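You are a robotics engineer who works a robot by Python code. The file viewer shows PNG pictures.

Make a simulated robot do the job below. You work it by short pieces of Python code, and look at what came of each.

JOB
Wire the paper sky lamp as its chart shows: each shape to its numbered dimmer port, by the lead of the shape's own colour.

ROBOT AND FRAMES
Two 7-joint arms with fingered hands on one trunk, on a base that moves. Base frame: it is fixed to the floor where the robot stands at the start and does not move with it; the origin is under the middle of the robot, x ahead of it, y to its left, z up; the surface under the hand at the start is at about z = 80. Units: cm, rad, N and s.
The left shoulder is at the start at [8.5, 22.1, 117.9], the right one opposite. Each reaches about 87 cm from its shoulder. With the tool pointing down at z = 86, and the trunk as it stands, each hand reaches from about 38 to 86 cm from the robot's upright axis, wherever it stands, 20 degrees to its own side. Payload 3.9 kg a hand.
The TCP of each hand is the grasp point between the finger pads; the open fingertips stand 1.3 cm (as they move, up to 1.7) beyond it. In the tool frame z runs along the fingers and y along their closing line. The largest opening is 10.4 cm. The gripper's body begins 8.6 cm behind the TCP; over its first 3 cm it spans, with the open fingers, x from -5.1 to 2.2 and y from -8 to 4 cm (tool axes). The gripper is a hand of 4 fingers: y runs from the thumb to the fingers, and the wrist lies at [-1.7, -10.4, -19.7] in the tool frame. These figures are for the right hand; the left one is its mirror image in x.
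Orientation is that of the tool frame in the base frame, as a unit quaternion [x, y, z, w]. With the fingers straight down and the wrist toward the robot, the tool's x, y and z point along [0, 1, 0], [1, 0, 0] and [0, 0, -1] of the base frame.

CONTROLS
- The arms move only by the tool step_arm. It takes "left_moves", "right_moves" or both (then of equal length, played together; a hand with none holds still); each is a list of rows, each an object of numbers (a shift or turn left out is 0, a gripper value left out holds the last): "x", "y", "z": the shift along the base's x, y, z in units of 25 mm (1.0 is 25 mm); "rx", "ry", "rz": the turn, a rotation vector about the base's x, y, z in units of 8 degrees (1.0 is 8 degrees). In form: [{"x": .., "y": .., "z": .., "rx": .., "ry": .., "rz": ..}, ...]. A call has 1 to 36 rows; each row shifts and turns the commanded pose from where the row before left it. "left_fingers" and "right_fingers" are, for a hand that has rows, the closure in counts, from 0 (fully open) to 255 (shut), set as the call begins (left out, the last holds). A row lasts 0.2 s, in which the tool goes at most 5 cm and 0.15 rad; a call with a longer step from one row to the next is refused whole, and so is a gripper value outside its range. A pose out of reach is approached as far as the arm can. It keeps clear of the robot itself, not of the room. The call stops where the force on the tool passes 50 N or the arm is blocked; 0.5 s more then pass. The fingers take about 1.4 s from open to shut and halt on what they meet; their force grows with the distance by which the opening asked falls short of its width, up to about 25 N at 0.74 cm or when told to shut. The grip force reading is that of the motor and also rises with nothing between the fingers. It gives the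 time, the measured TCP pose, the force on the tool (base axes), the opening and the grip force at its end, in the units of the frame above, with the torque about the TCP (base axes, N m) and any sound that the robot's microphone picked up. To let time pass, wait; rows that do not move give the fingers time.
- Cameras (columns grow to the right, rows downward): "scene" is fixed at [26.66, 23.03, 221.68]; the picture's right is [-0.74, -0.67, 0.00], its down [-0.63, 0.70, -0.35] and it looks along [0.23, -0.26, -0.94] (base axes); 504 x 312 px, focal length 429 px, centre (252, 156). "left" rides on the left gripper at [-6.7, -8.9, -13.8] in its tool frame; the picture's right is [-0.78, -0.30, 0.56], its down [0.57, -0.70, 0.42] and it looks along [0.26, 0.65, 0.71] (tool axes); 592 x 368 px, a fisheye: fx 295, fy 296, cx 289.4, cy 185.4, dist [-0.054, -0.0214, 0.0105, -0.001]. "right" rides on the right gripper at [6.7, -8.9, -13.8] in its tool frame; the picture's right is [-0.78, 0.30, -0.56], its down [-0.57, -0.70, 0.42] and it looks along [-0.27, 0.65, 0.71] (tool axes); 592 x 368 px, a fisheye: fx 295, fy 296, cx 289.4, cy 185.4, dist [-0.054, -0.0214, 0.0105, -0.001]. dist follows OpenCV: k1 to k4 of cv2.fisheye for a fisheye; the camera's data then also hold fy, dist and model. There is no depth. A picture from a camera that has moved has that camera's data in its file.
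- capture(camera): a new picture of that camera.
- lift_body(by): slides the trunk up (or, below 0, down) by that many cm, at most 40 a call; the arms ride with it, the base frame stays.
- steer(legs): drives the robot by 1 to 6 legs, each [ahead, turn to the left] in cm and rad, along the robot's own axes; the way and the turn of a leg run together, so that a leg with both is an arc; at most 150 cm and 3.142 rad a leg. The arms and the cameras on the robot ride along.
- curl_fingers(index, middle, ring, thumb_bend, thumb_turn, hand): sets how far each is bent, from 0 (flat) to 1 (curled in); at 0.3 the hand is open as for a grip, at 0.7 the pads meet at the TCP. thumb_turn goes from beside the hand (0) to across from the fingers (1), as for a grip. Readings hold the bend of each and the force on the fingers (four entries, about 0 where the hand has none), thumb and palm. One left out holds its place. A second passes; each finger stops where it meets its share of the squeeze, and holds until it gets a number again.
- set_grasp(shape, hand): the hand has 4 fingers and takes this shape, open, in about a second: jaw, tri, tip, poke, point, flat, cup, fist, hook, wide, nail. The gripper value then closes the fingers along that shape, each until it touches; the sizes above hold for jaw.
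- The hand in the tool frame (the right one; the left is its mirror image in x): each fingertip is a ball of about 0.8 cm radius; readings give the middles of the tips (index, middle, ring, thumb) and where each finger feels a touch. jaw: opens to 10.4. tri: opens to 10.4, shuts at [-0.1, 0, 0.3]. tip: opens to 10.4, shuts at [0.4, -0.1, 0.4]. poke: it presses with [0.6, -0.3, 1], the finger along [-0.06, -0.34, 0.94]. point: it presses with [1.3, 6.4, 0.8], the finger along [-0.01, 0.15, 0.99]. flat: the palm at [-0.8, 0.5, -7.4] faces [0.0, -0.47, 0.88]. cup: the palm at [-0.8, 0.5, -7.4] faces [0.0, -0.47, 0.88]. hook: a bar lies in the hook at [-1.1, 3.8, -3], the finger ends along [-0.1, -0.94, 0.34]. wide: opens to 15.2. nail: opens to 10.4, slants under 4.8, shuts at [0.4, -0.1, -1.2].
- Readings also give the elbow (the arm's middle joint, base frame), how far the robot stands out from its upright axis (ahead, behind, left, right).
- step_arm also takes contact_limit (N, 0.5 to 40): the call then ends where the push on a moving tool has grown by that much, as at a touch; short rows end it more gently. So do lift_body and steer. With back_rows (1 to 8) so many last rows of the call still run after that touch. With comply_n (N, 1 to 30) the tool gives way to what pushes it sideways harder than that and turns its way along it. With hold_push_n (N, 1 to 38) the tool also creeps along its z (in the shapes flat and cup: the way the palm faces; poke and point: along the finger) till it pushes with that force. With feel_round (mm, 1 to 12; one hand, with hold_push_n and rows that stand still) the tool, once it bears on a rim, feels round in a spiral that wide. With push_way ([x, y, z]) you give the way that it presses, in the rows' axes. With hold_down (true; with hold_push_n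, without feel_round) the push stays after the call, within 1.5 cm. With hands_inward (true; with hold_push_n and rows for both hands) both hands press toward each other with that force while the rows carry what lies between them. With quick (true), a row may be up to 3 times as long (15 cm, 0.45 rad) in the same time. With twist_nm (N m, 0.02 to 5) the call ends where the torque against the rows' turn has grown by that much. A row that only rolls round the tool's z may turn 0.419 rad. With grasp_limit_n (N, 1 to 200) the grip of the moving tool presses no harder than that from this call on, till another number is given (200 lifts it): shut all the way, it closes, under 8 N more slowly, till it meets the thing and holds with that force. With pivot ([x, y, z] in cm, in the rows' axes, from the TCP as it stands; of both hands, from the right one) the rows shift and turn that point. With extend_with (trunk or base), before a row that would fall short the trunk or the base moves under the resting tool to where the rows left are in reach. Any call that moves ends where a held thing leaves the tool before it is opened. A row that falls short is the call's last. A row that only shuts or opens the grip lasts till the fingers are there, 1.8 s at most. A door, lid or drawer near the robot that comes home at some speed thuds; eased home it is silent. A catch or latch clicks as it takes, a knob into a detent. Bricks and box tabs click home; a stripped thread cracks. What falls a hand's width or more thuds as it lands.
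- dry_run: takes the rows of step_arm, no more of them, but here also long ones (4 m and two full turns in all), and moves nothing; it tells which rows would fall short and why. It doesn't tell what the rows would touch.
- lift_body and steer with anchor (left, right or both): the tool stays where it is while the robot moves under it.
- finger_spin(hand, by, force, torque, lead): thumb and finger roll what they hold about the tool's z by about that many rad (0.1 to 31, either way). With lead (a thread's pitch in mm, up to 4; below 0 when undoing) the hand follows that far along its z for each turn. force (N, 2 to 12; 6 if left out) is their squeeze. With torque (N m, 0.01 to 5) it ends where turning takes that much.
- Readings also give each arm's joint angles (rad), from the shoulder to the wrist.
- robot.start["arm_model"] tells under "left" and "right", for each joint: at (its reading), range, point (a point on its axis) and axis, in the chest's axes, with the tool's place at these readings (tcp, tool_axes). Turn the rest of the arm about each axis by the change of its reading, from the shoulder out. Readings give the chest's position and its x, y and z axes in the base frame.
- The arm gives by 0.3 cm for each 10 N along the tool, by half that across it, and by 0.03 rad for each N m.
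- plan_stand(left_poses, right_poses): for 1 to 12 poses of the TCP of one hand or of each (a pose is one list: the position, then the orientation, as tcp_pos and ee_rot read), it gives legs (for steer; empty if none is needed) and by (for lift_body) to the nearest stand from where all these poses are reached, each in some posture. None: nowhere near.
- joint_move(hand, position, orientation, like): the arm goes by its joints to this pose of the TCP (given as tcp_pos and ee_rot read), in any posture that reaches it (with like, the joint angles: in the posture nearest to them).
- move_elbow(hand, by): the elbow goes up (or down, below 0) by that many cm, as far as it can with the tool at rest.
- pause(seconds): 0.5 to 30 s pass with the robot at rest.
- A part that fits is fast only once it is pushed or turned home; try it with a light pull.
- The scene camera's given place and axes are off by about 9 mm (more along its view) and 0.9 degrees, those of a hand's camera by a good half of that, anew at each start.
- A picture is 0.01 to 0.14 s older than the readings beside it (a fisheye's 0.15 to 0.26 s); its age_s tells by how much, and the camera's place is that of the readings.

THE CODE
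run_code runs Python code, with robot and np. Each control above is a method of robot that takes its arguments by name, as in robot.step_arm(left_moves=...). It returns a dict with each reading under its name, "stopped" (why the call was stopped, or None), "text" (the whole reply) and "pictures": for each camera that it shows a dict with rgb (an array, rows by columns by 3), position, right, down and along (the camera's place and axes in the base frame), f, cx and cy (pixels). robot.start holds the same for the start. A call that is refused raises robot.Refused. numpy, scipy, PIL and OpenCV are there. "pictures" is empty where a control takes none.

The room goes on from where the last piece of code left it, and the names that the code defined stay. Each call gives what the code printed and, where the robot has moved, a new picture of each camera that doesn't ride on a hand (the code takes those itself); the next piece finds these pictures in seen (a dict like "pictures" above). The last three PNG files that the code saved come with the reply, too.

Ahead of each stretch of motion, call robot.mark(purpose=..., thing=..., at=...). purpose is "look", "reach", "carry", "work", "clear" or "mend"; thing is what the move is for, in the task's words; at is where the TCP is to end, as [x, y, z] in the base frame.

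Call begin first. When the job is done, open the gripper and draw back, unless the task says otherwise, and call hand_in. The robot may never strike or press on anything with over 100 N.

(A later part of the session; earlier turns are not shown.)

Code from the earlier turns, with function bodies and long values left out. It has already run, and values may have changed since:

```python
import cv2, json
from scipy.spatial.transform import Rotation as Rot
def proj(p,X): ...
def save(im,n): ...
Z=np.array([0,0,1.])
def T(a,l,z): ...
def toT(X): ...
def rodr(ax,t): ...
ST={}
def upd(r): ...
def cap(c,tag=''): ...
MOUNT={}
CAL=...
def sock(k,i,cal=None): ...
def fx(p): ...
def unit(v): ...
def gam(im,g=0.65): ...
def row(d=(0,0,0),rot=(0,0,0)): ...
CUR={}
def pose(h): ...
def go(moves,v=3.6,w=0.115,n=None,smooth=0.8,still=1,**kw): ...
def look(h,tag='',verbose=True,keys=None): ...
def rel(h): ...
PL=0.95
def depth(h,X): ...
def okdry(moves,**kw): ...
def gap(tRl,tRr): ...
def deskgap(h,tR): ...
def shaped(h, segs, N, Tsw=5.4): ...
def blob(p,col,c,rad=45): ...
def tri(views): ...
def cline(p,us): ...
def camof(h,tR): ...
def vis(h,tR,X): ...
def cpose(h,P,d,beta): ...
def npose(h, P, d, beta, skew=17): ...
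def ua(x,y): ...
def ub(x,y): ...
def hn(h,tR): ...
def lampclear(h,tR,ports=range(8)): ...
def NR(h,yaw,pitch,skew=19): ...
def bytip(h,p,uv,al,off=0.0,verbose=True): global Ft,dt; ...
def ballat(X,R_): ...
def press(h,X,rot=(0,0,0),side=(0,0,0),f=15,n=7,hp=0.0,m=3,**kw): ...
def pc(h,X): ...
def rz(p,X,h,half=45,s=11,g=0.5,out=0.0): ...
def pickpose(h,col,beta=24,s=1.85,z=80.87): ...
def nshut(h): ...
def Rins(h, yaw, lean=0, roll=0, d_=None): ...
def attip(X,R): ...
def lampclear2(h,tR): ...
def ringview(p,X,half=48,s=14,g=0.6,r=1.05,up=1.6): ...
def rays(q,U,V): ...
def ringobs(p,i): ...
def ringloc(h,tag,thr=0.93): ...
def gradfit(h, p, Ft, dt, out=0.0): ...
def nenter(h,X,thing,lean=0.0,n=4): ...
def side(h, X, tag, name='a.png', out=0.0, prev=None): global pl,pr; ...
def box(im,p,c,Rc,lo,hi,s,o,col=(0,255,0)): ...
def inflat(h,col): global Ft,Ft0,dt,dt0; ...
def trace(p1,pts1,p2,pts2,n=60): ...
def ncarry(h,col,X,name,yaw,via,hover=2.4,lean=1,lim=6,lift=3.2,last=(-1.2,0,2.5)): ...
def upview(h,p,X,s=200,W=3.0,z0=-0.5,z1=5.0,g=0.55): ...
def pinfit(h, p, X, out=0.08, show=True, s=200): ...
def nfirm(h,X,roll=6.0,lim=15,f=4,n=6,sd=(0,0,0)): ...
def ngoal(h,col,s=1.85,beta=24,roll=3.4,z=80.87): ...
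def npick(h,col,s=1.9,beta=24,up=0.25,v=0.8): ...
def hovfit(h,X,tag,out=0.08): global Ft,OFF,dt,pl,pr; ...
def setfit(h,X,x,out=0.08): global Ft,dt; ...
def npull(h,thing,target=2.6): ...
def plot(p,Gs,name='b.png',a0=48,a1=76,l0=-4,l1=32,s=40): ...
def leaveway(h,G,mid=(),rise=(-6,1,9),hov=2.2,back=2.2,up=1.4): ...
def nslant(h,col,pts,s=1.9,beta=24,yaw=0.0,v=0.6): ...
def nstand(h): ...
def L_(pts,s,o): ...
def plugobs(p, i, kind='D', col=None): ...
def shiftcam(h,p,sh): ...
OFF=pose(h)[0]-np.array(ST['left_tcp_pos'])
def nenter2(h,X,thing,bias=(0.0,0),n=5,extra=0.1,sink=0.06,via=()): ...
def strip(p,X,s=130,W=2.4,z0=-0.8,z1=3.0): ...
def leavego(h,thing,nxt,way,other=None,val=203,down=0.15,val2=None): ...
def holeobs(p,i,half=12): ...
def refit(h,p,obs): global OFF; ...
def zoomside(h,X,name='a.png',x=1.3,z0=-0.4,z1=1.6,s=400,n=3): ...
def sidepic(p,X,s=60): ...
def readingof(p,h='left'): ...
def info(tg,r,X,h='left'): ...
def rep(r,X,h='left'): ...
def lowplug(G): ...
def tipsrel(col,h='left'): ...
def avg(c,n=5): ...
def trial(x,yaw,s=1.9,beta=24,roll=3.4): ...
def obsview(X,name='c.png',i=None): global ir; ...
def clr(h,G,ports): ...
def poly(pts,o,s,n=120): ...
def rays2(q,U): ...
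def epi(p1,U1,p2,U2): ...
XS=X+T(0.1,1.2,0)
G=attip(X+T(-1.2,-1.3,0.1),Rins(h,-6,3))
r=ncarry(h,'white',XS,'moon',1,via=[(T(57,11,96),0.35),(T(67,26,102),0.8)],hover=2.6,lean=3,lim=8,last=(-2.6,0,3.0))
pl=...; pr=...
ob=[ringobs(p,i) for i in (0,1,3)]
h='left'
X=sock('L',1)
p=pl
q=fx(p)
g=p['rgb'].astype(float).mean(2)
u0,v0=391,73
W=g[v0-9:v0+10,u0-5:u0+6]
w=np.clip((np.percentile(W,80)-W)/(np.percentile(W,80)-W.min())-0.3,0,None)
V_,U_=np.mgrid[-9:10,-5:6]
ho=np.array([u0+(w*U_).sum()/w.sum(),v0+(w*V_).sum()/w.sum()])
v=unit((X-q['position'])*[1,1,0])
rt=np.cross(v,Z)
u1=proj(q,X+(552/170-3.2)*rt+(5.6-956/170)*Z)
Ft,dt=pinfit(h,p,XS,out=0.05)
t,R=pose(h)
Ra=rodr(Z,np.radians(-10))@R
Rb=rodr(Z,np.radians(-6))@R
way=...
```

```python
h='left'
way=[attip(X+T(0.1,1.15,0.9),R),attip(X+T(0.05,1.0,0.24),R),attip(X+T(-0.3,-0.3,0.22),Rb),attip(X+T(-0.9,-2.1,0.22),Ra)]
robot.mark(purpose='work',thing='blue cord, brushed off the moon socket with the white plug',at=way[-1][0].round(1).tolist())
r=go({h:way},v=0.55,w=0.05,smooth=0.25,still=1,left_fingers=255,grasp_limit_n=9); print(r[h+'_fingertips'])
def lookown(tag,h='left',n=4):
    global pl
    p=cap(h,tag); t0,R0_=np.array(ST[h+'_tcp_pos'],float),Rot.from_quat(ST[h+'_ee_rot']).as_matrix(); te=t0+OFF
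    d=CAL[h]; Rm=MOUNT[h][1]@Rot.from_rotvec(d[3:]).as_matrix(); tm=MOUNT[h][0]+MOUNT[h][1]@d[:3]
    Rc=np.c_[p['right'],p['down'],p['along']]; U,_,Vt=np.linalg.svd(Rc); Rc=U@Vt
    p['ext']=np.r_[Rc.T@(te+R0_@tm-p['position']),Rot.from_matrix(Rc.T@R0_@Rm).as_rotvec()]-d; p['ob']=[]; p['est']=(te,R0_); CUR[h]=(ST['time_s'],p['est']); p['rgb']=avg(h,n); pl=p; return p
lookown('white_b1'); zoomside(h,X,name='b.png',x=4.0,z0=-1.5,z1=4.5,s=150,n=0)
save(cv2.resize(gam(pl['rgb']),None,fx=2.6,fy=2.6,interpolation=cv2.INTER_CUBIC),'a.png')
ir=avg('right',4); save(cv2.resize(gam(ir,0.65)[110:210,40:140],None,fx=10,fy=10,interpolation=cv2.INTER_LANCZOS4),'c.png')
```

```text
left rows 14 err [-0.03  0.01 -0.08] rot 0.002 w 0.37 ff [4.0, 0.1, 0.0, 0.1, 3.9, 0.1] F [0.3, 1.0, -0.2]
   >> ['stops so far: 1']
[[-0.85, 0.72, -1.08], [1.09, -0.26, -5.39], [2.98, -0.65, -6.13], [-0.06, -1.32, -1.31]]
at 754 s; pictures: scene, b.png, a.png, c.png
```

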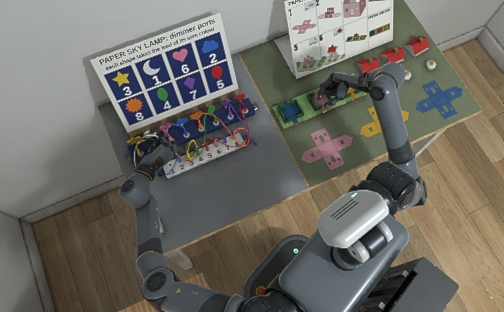

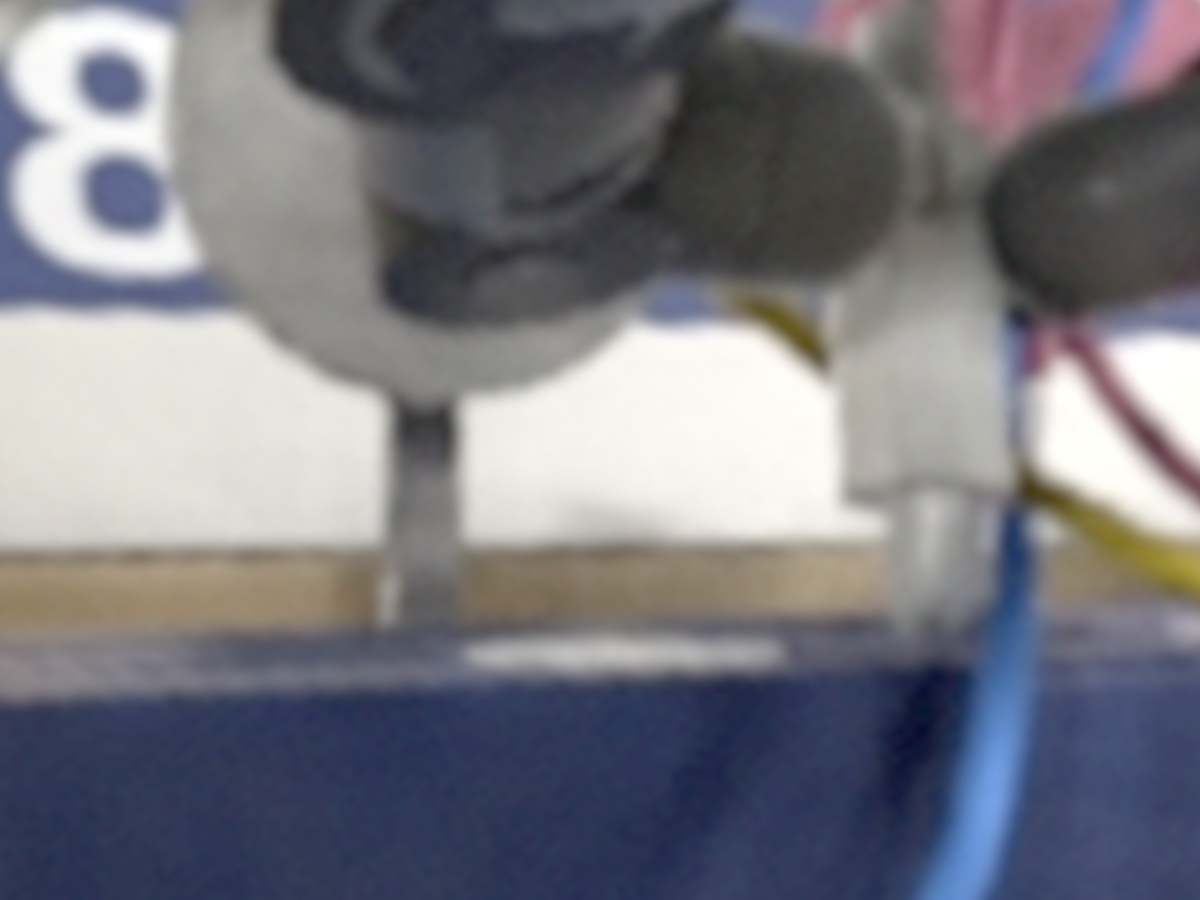

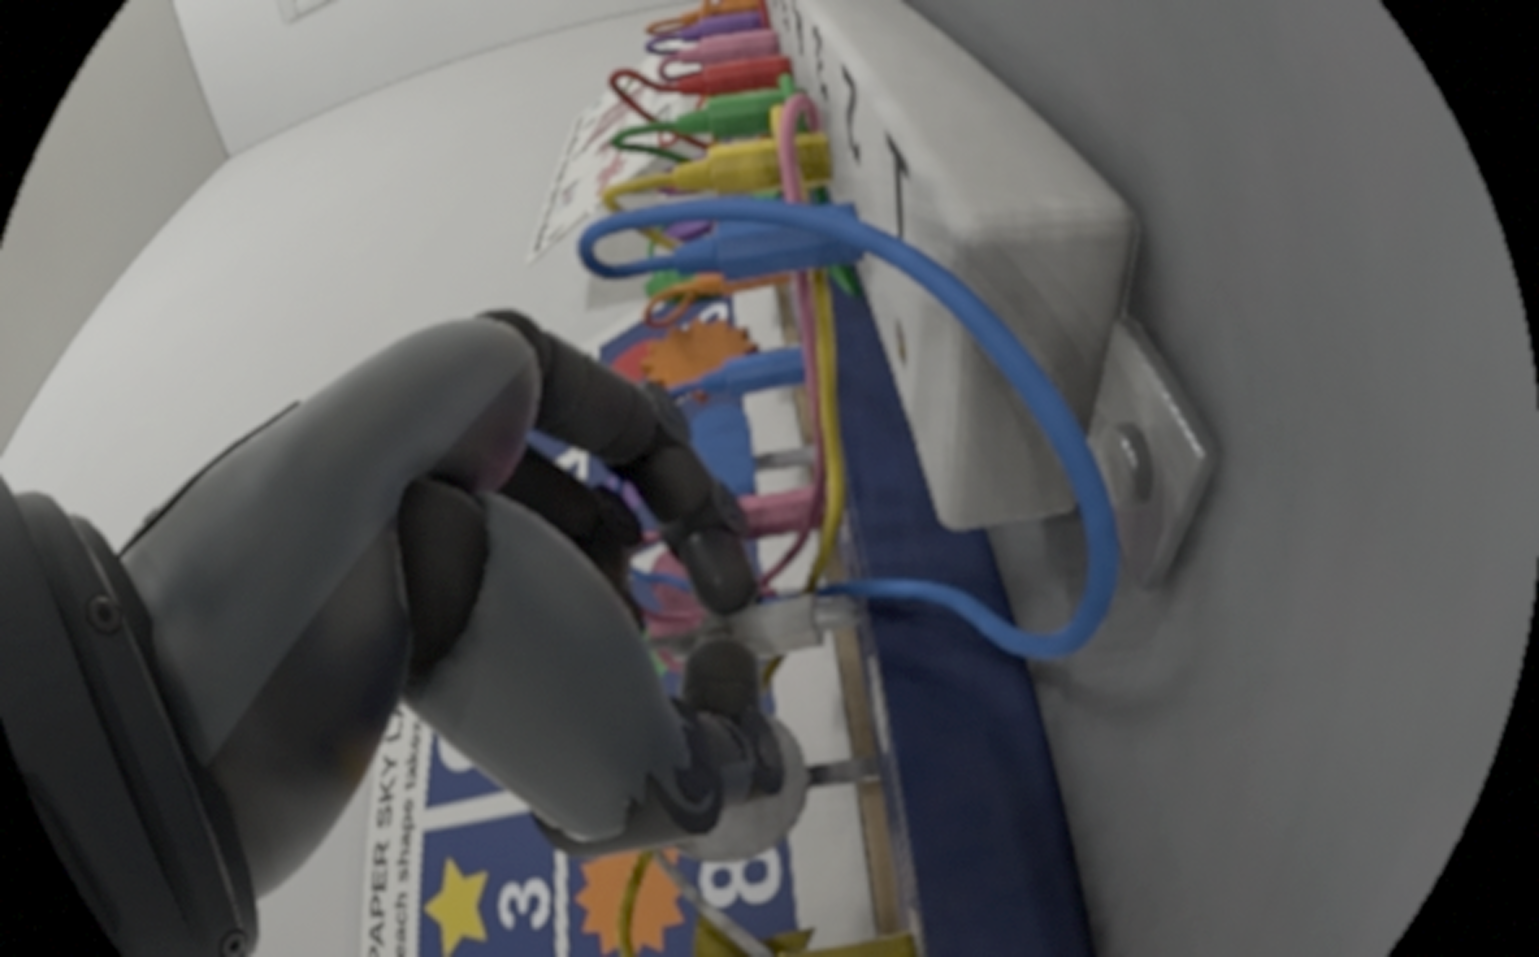

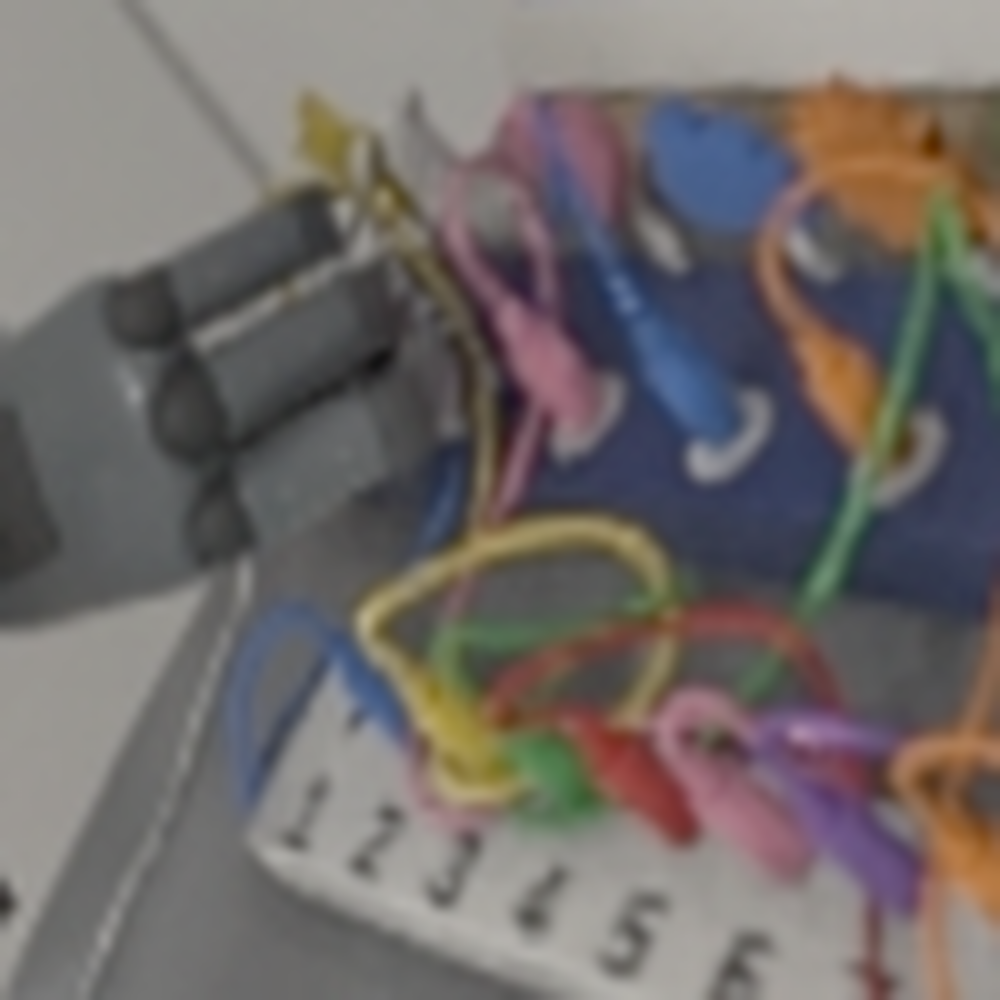

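```python
h='left'
way=[attip(X+T(-0.5,-1.2,0.3),Ra),attip(X+T(0.0,0.0,0.33),Rb)]
robot.mark(purpose='carry',thing='white lead plug to the moon socket',at=way[-1][0].round(1).tolist())
r=go({h:way},v=0.5,w=0.05,smooth=0.25,still=2); print(r[h+'_fingertips'])
lookown('white_b2'); zoomside(h,X,name='b.png',x=3.0,z0=-1.0,z1=4.0,s=200,n=0)
save(cv2.resize(gam(pl['rgb']),None,fx=2.6,fy=2.6,interpolation=cv2.INTER_CUBIC),'a.png')
ir=avg('right',4); save(cv2.resize(gam(ir,0.65)[110:210,40:140],None,fx=10,fy=10,interpolation=cv2.INTER_LANCZOS4),'c.png'); print(depth(h,X),toT(fx(pl)['position']))
```

```text
left rows 9 err [-0.28  0.02 -0.07] rot 0.006 w 0.37 ff [4.0, 0.0, 0.0, 0.1, 3.7, 0.1] F [0.7, -0.1, 0.2]
   >> ['stops so far: 1']
[[-0.85, 0.72, -1.08], [1.09, -0.26, -5.39], [2.98, -0.65, -6.13], [-0.06, -1.32, -1.31]]
[-0.21 -0.04  0.38] [64.12468187 45.24030454 84.59487651]
at 756 s; pictures: scene, b.png, a.png, c.png
```

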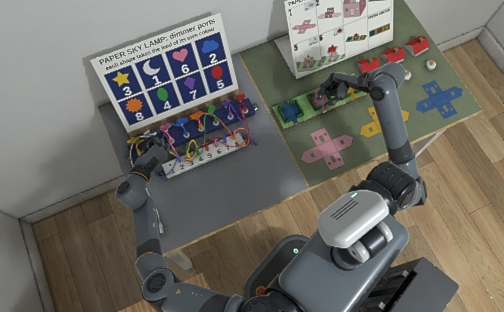

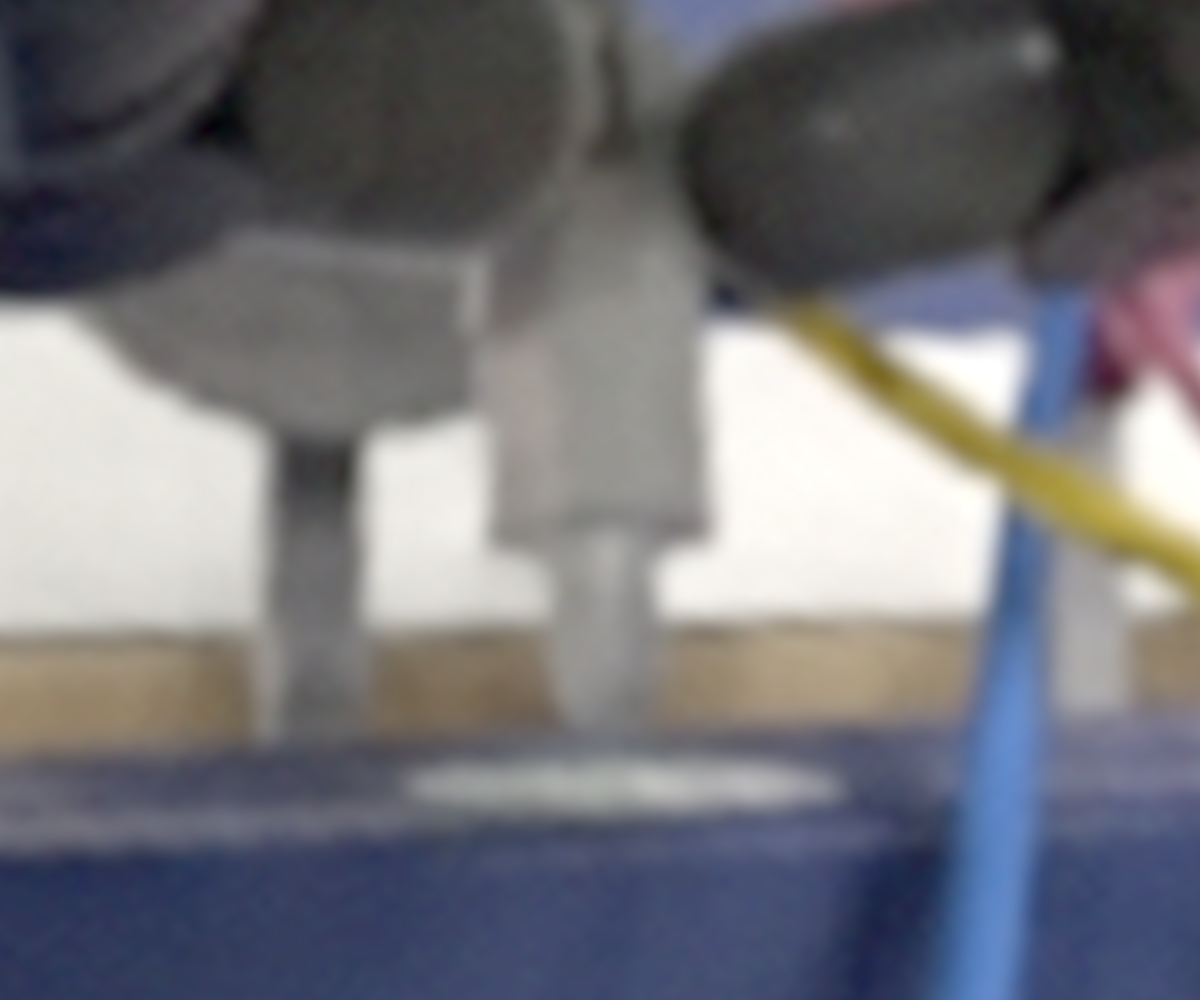

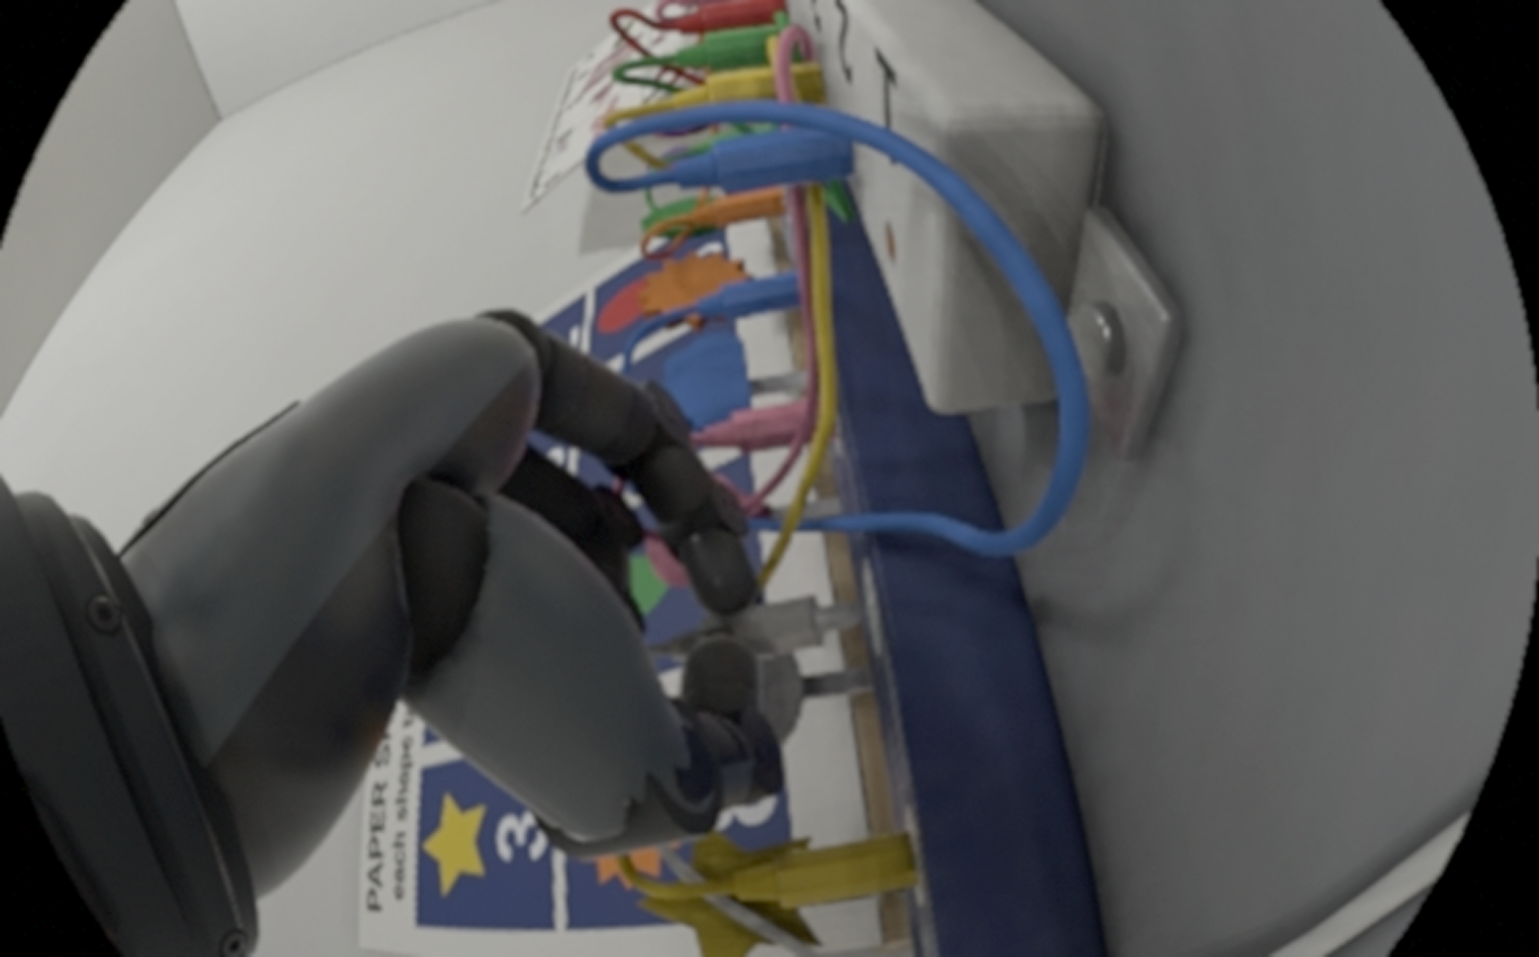

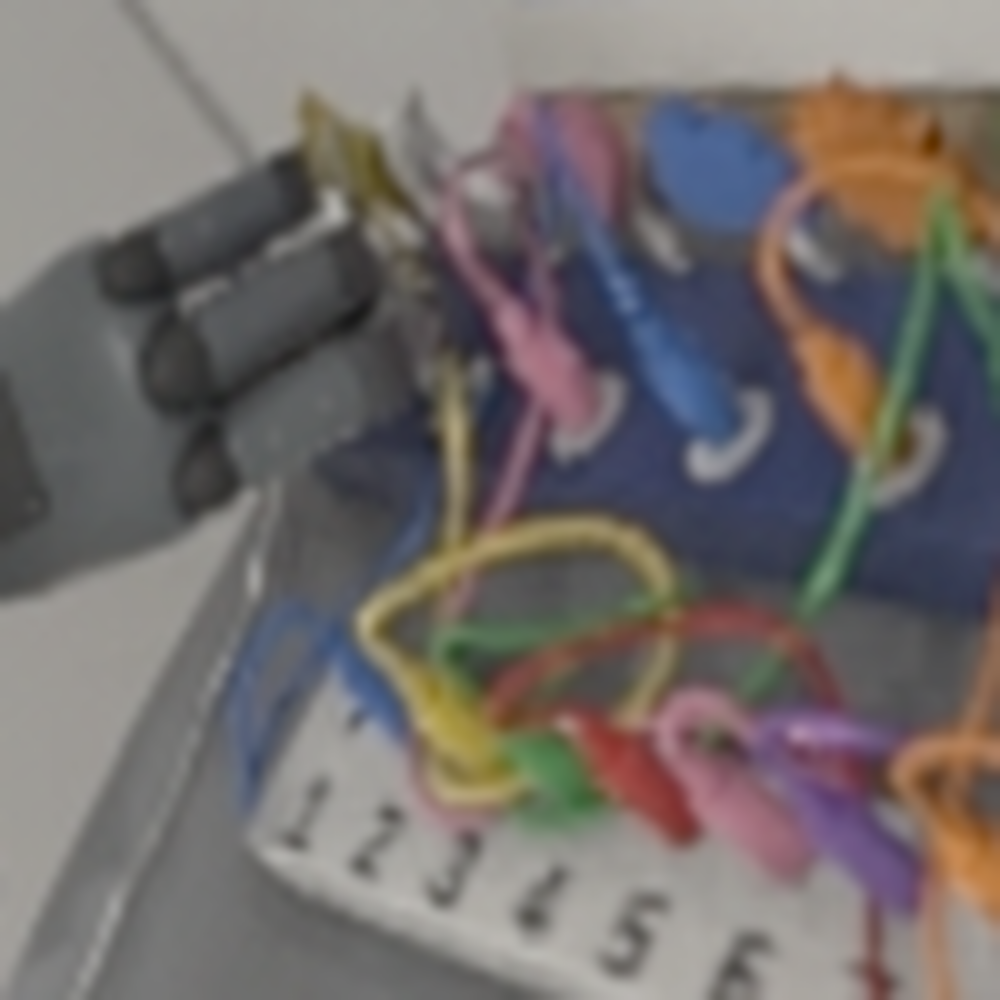

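```python
h='left'; X=sock('L',1); t,R=pose(h); v=unit((X-fx(pl)['position'])*[1,1,0]); rt=np.cross(v,Z)
tipW=t+R@(Ft+PL*dt); print('model tip along %.2f across %.2f'%((tipW-X)@v,(tipW-X)@rt))
dW=unit(R@dt-0.07*v); dW=unit(dW-rt*(dW@rt-0.035)); tipW=tipW-0.12*v+rt*(0.05-(tipW-X)@rt)-0.06*Z; dt=R.T@dW; Ft=R.T@(tipW-t)-PL*dt; rel(h)
sh=(X+0.125*rt-tipW)*[1,1,0]; print(toT(sh).round(2))
robot.mark(purpose='work',thing='white lead plug into the moon socket',at=(t+sh-0.7*Z).round(1).tolist())
r=upd(robot.step_arm(left_moves=[row(sh/2-0.03*Z)]*2+[row(-0.1*Z)]+[row(-0.15*Z)]*5,contact_limit=2.5)); rep(r,X); print(depth(h,X))
v,rt=side(h,X,'white_e',name='b.png'); zoomside(h,X,x=2.2,z0=-0.4,z1=3.6,s=250)
```

```text
model tip along -0.16 across 0.14
pinch behind front 1.86, axis offset along closing 0.12, outward 0.30, angle to closing 7.0, alpha 70.8
[ 0.22 -0.2   0.  ]
 t 758 pc [0.14 0.08 2.39] pc.f 0.13 pc.e -0.09 d 2.20 F [-0.3 -0.5 -1.2] g 5.4 zt 27 dz -0.31 ['stopped in row 8 (left hand): ']
mean None M [ 3.  -0.5  1.3] ff [5.4, 0.0, 0.0, 0.0, 5.3, 0.0] touch [[0.65, -0.45, 2.29], [0.57, 0.48, 2.36]]
[ 0.09  0.02 -0.44]
view [ 0.88 -0.47  0.  ] right [-0.47 -0.88  0.  ] cam z 83.98 pc [0.21 0.03 2.51] tips [-0.85, 0.72, -1.08] [-0.06, -1.32, -1.31]
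at 758 s; pictures: scene, b.png, a.png
```

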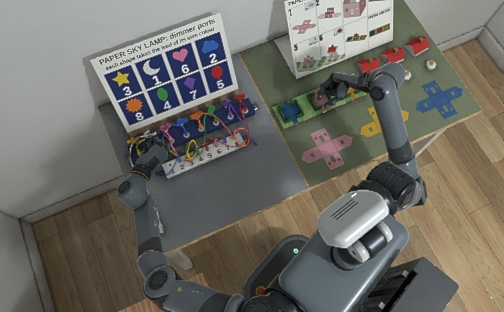

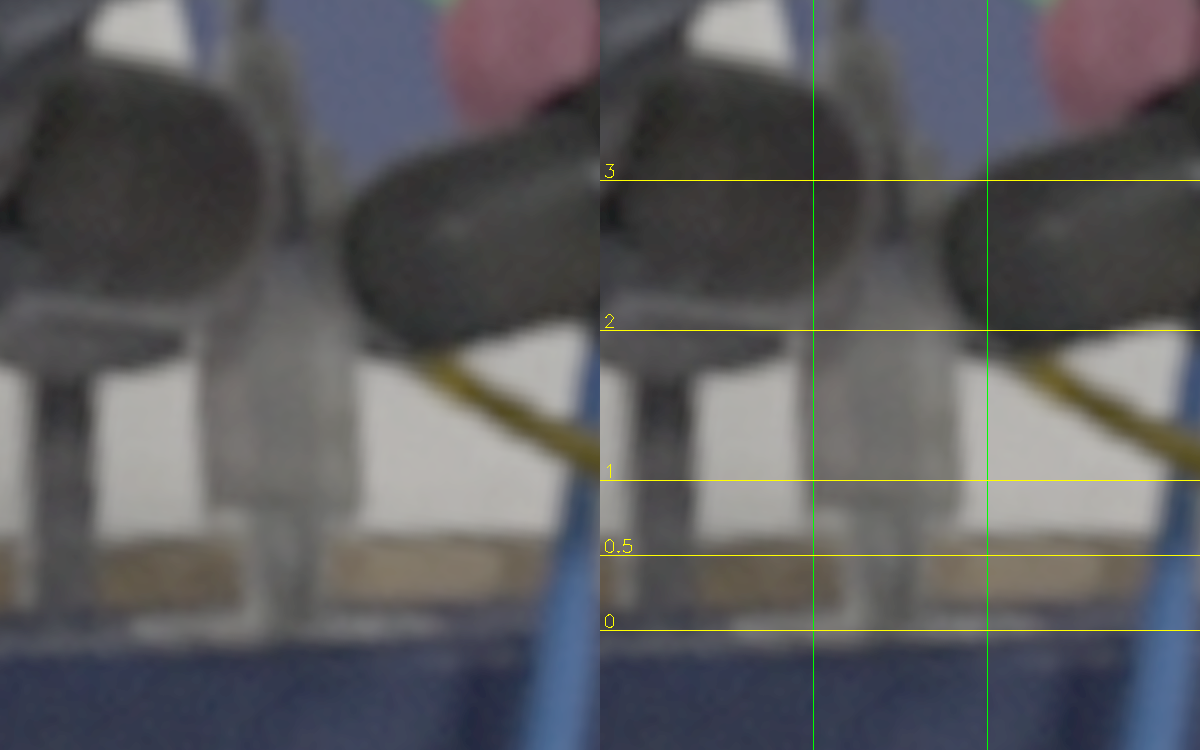

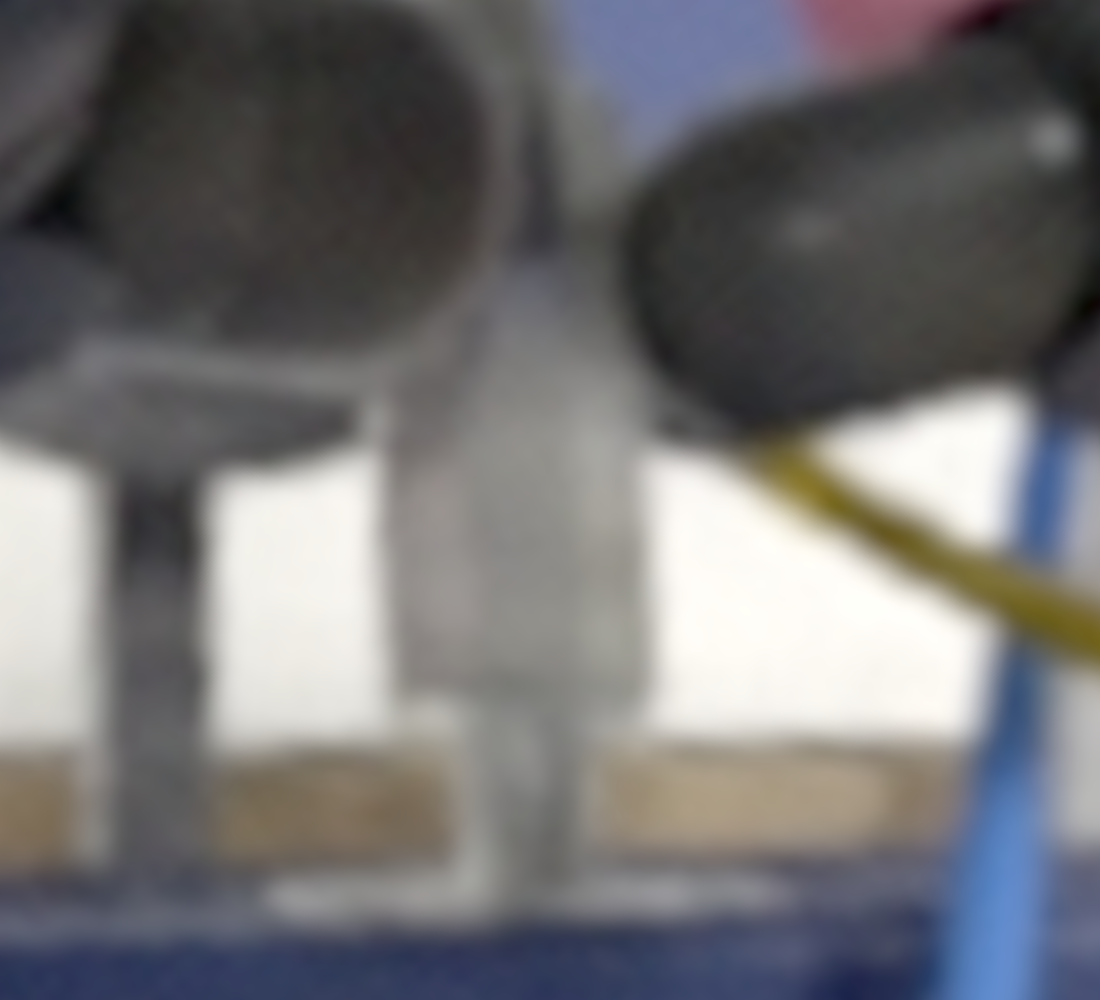

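```python
h='left'; X=sock('L',1); t,R=pose(h)
obsview(X,'c0.png'); i0=ir.copy()
robot.mark(purpose='work',thing='white lead plug into the moon socket',at=(t+T(-0.36,0.08,-0.2)).round(1).tolist())
r=upd(robot.step_arm(left_moves=[row(-0.08*Z)]+[row(T(-0.36,0.08,0)/4)]*4+[row()]*2,hold_push_n=2.8,push_way=[0,0,-1])); rep(r,X)
v,rt=side(h,X,'white_f',name='b.png'); zoomside(h,X,x=2.2,z0=-0.4,z1=3.6,s=250); obsview(X)
from PIL import Image as PI
save(np.concatenate([np.array(PI.open('c0.png')),np.array(PI.open('c.png'))],1),'c.png')
```

```text
t 759 pc [-0.2  0.   2.4] pc.f -0.20 pc.e 0.02 d 2.20 F [ 1.4 -0.   2.7] g 8.7 zt 27 dz -0.42 []
mean [1.2 0.3 2.6] M [ 0.8  2.2 -0.6] ff [8.7, 0.0, 0.0, 0.1, 9.2, 0.1] touch [[0.32, -0.47, 2.22], [0.26, 0.5, 2.26]]
view [ 0.89 -0.46  0.  ] right [-0.46 -0.89  0.  ] cam z 83.92 pc [-0.13 -0.05  2.52] tips [-0.85, 0.72, -1.08] [0.06, -1.27, -1.27]
at 759 s; pictures: scene, b.png, a.png, c.png
```

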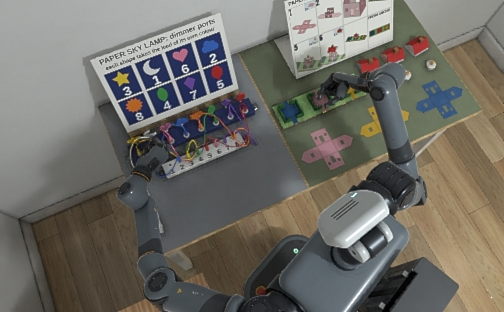

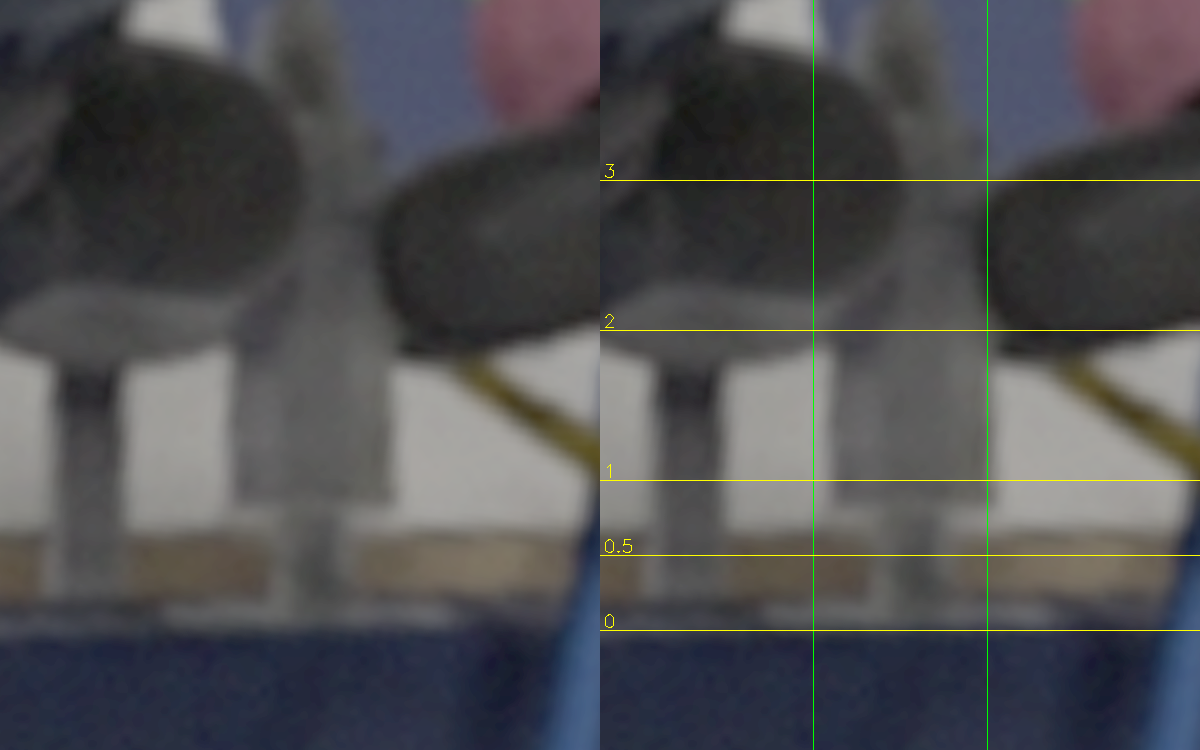

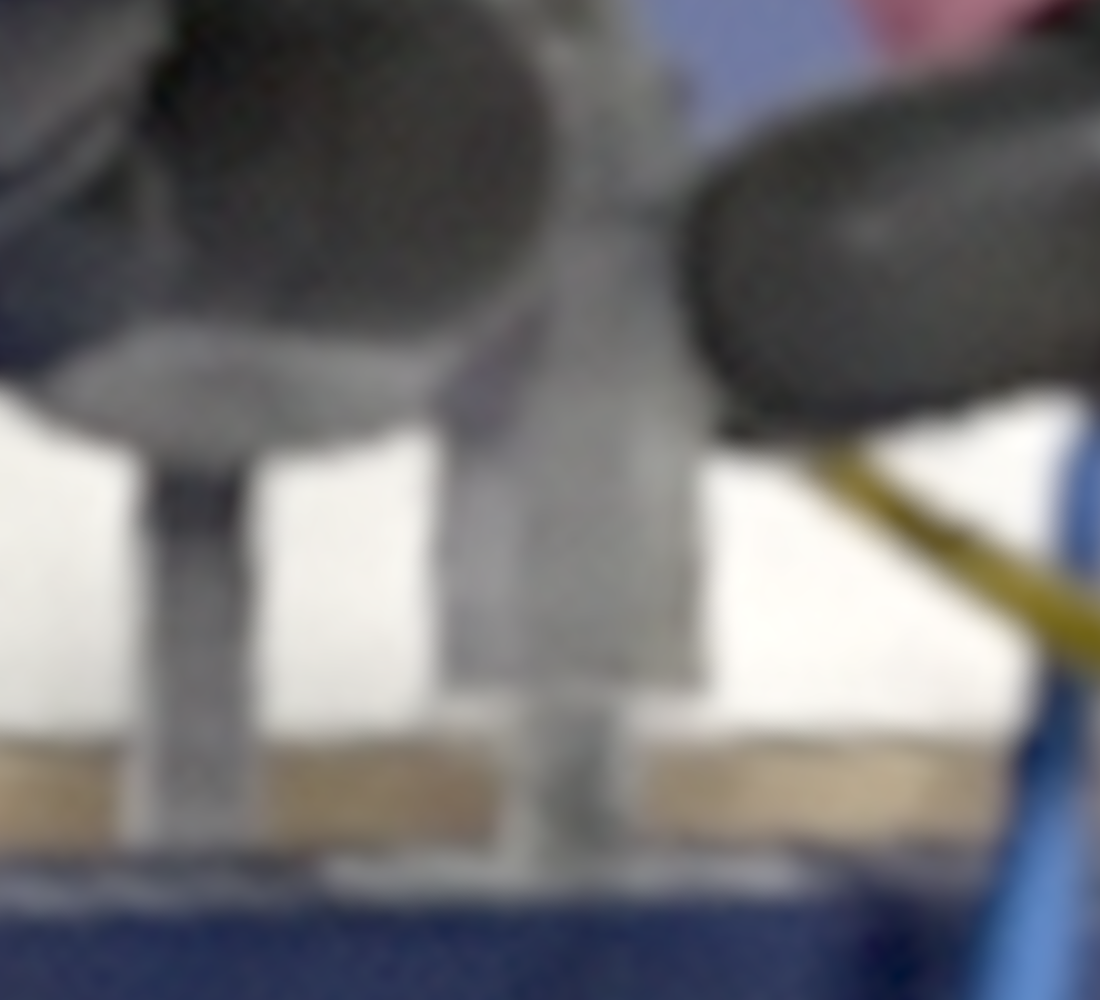

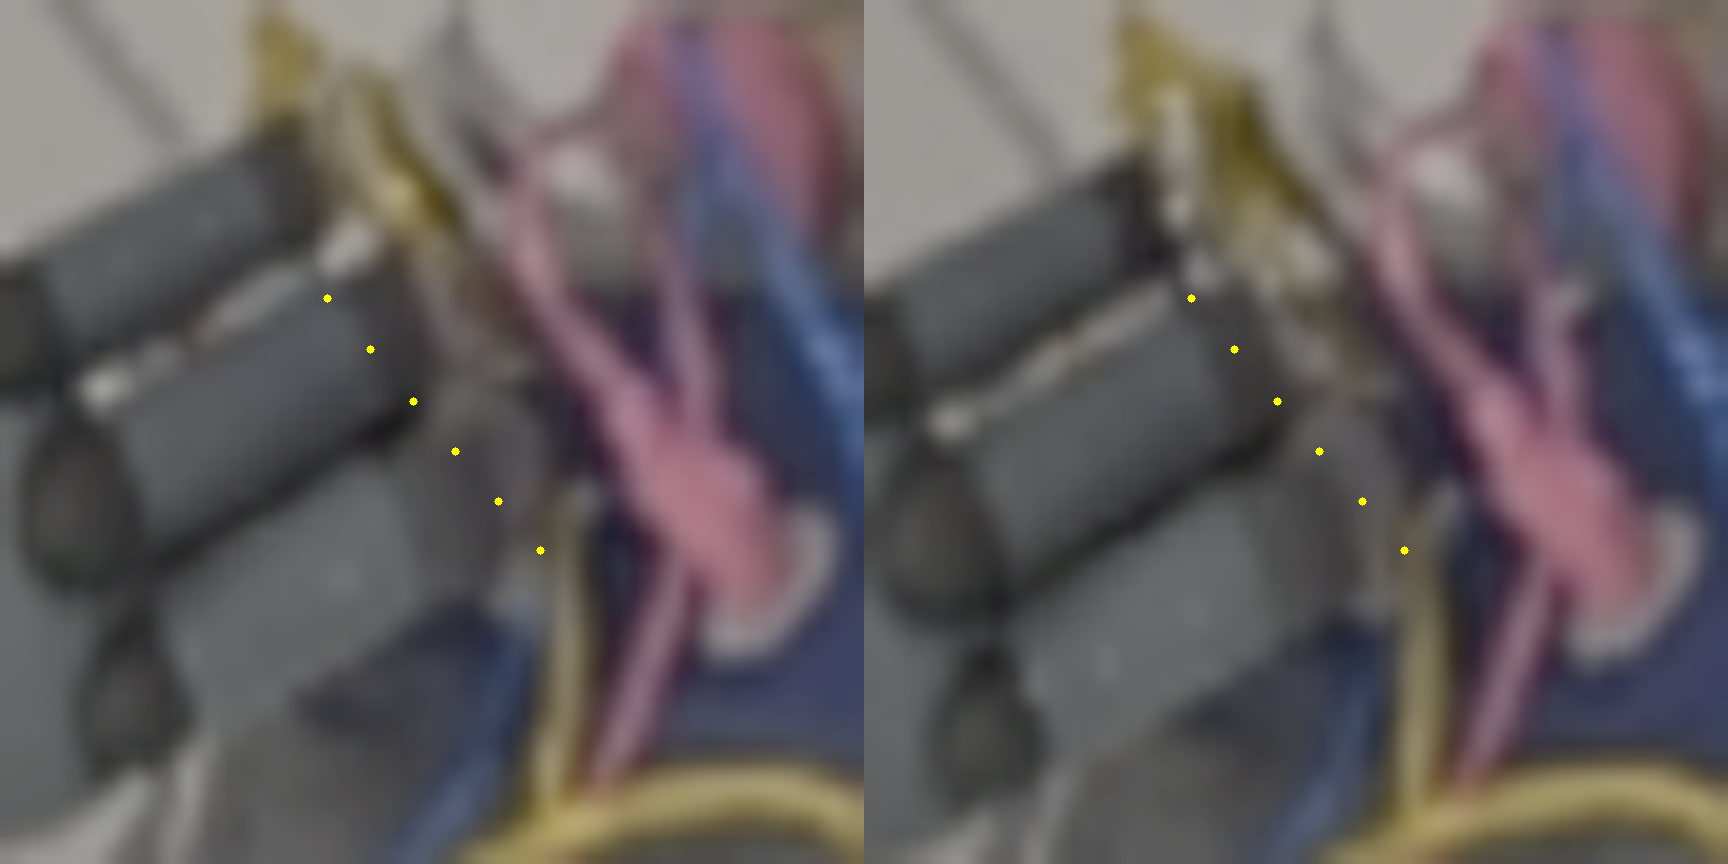

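```python
h='left'; X=sock('L',1)
robot.mark(purpose='work',thing='white lead plug into the moon socket',at=(pose(h)[0]-0.8*Z).round(1).tolist())
r=press(h,X,rot=np.cross(Z,-rt)*2.0+np.cross(Z,-v)*0.8,side=-0.02*v,f=10.5,hp=-0.2,n=8,m=5,left_fingers=255,grasp_limit_n=15)
rep(r,X); v,rt=side(h,X,'white_g',name='b.png'); zoomside(h,X,x=2.2,z0=-0.4,z1=3.6,s=250); obsview(X)
```

```text
press [-0.22 -0.05 -0.96] F(T) [ 0.5 -1.   8.4] [ 1.  -1.6  9.7] [15.3, 0.1, 0.0, 0.1, 14.6, 0.0] []
 t 761 pc [-0.11  0.03  2.02] pc.f -0.11 pc.e -0.02 d 2.12 F [ 1.  -1.6  9.7] g 15.3 zt 26 dz -0.56 []
mean [ 0.5 -1.   8.4] M [-2.3 -5.8  0.4] ff [15.3, 0.1, 0.0, 0.1, 14.6, 0.0] touch [[0.34, -0.41, 1.75], [0.5, 0.51, 1.93]]
view [ 0.89 -0.47  0.  ] right [-0.47 -0.89  0.  ] cam z 83.13 pc [-0.04 -0.02  2.14] tips [-0.85, 0.72, -1.08] [0.25, -1.08, -1.29]
at 761 s; pictures: scene, b.png, a.png, c.png
```

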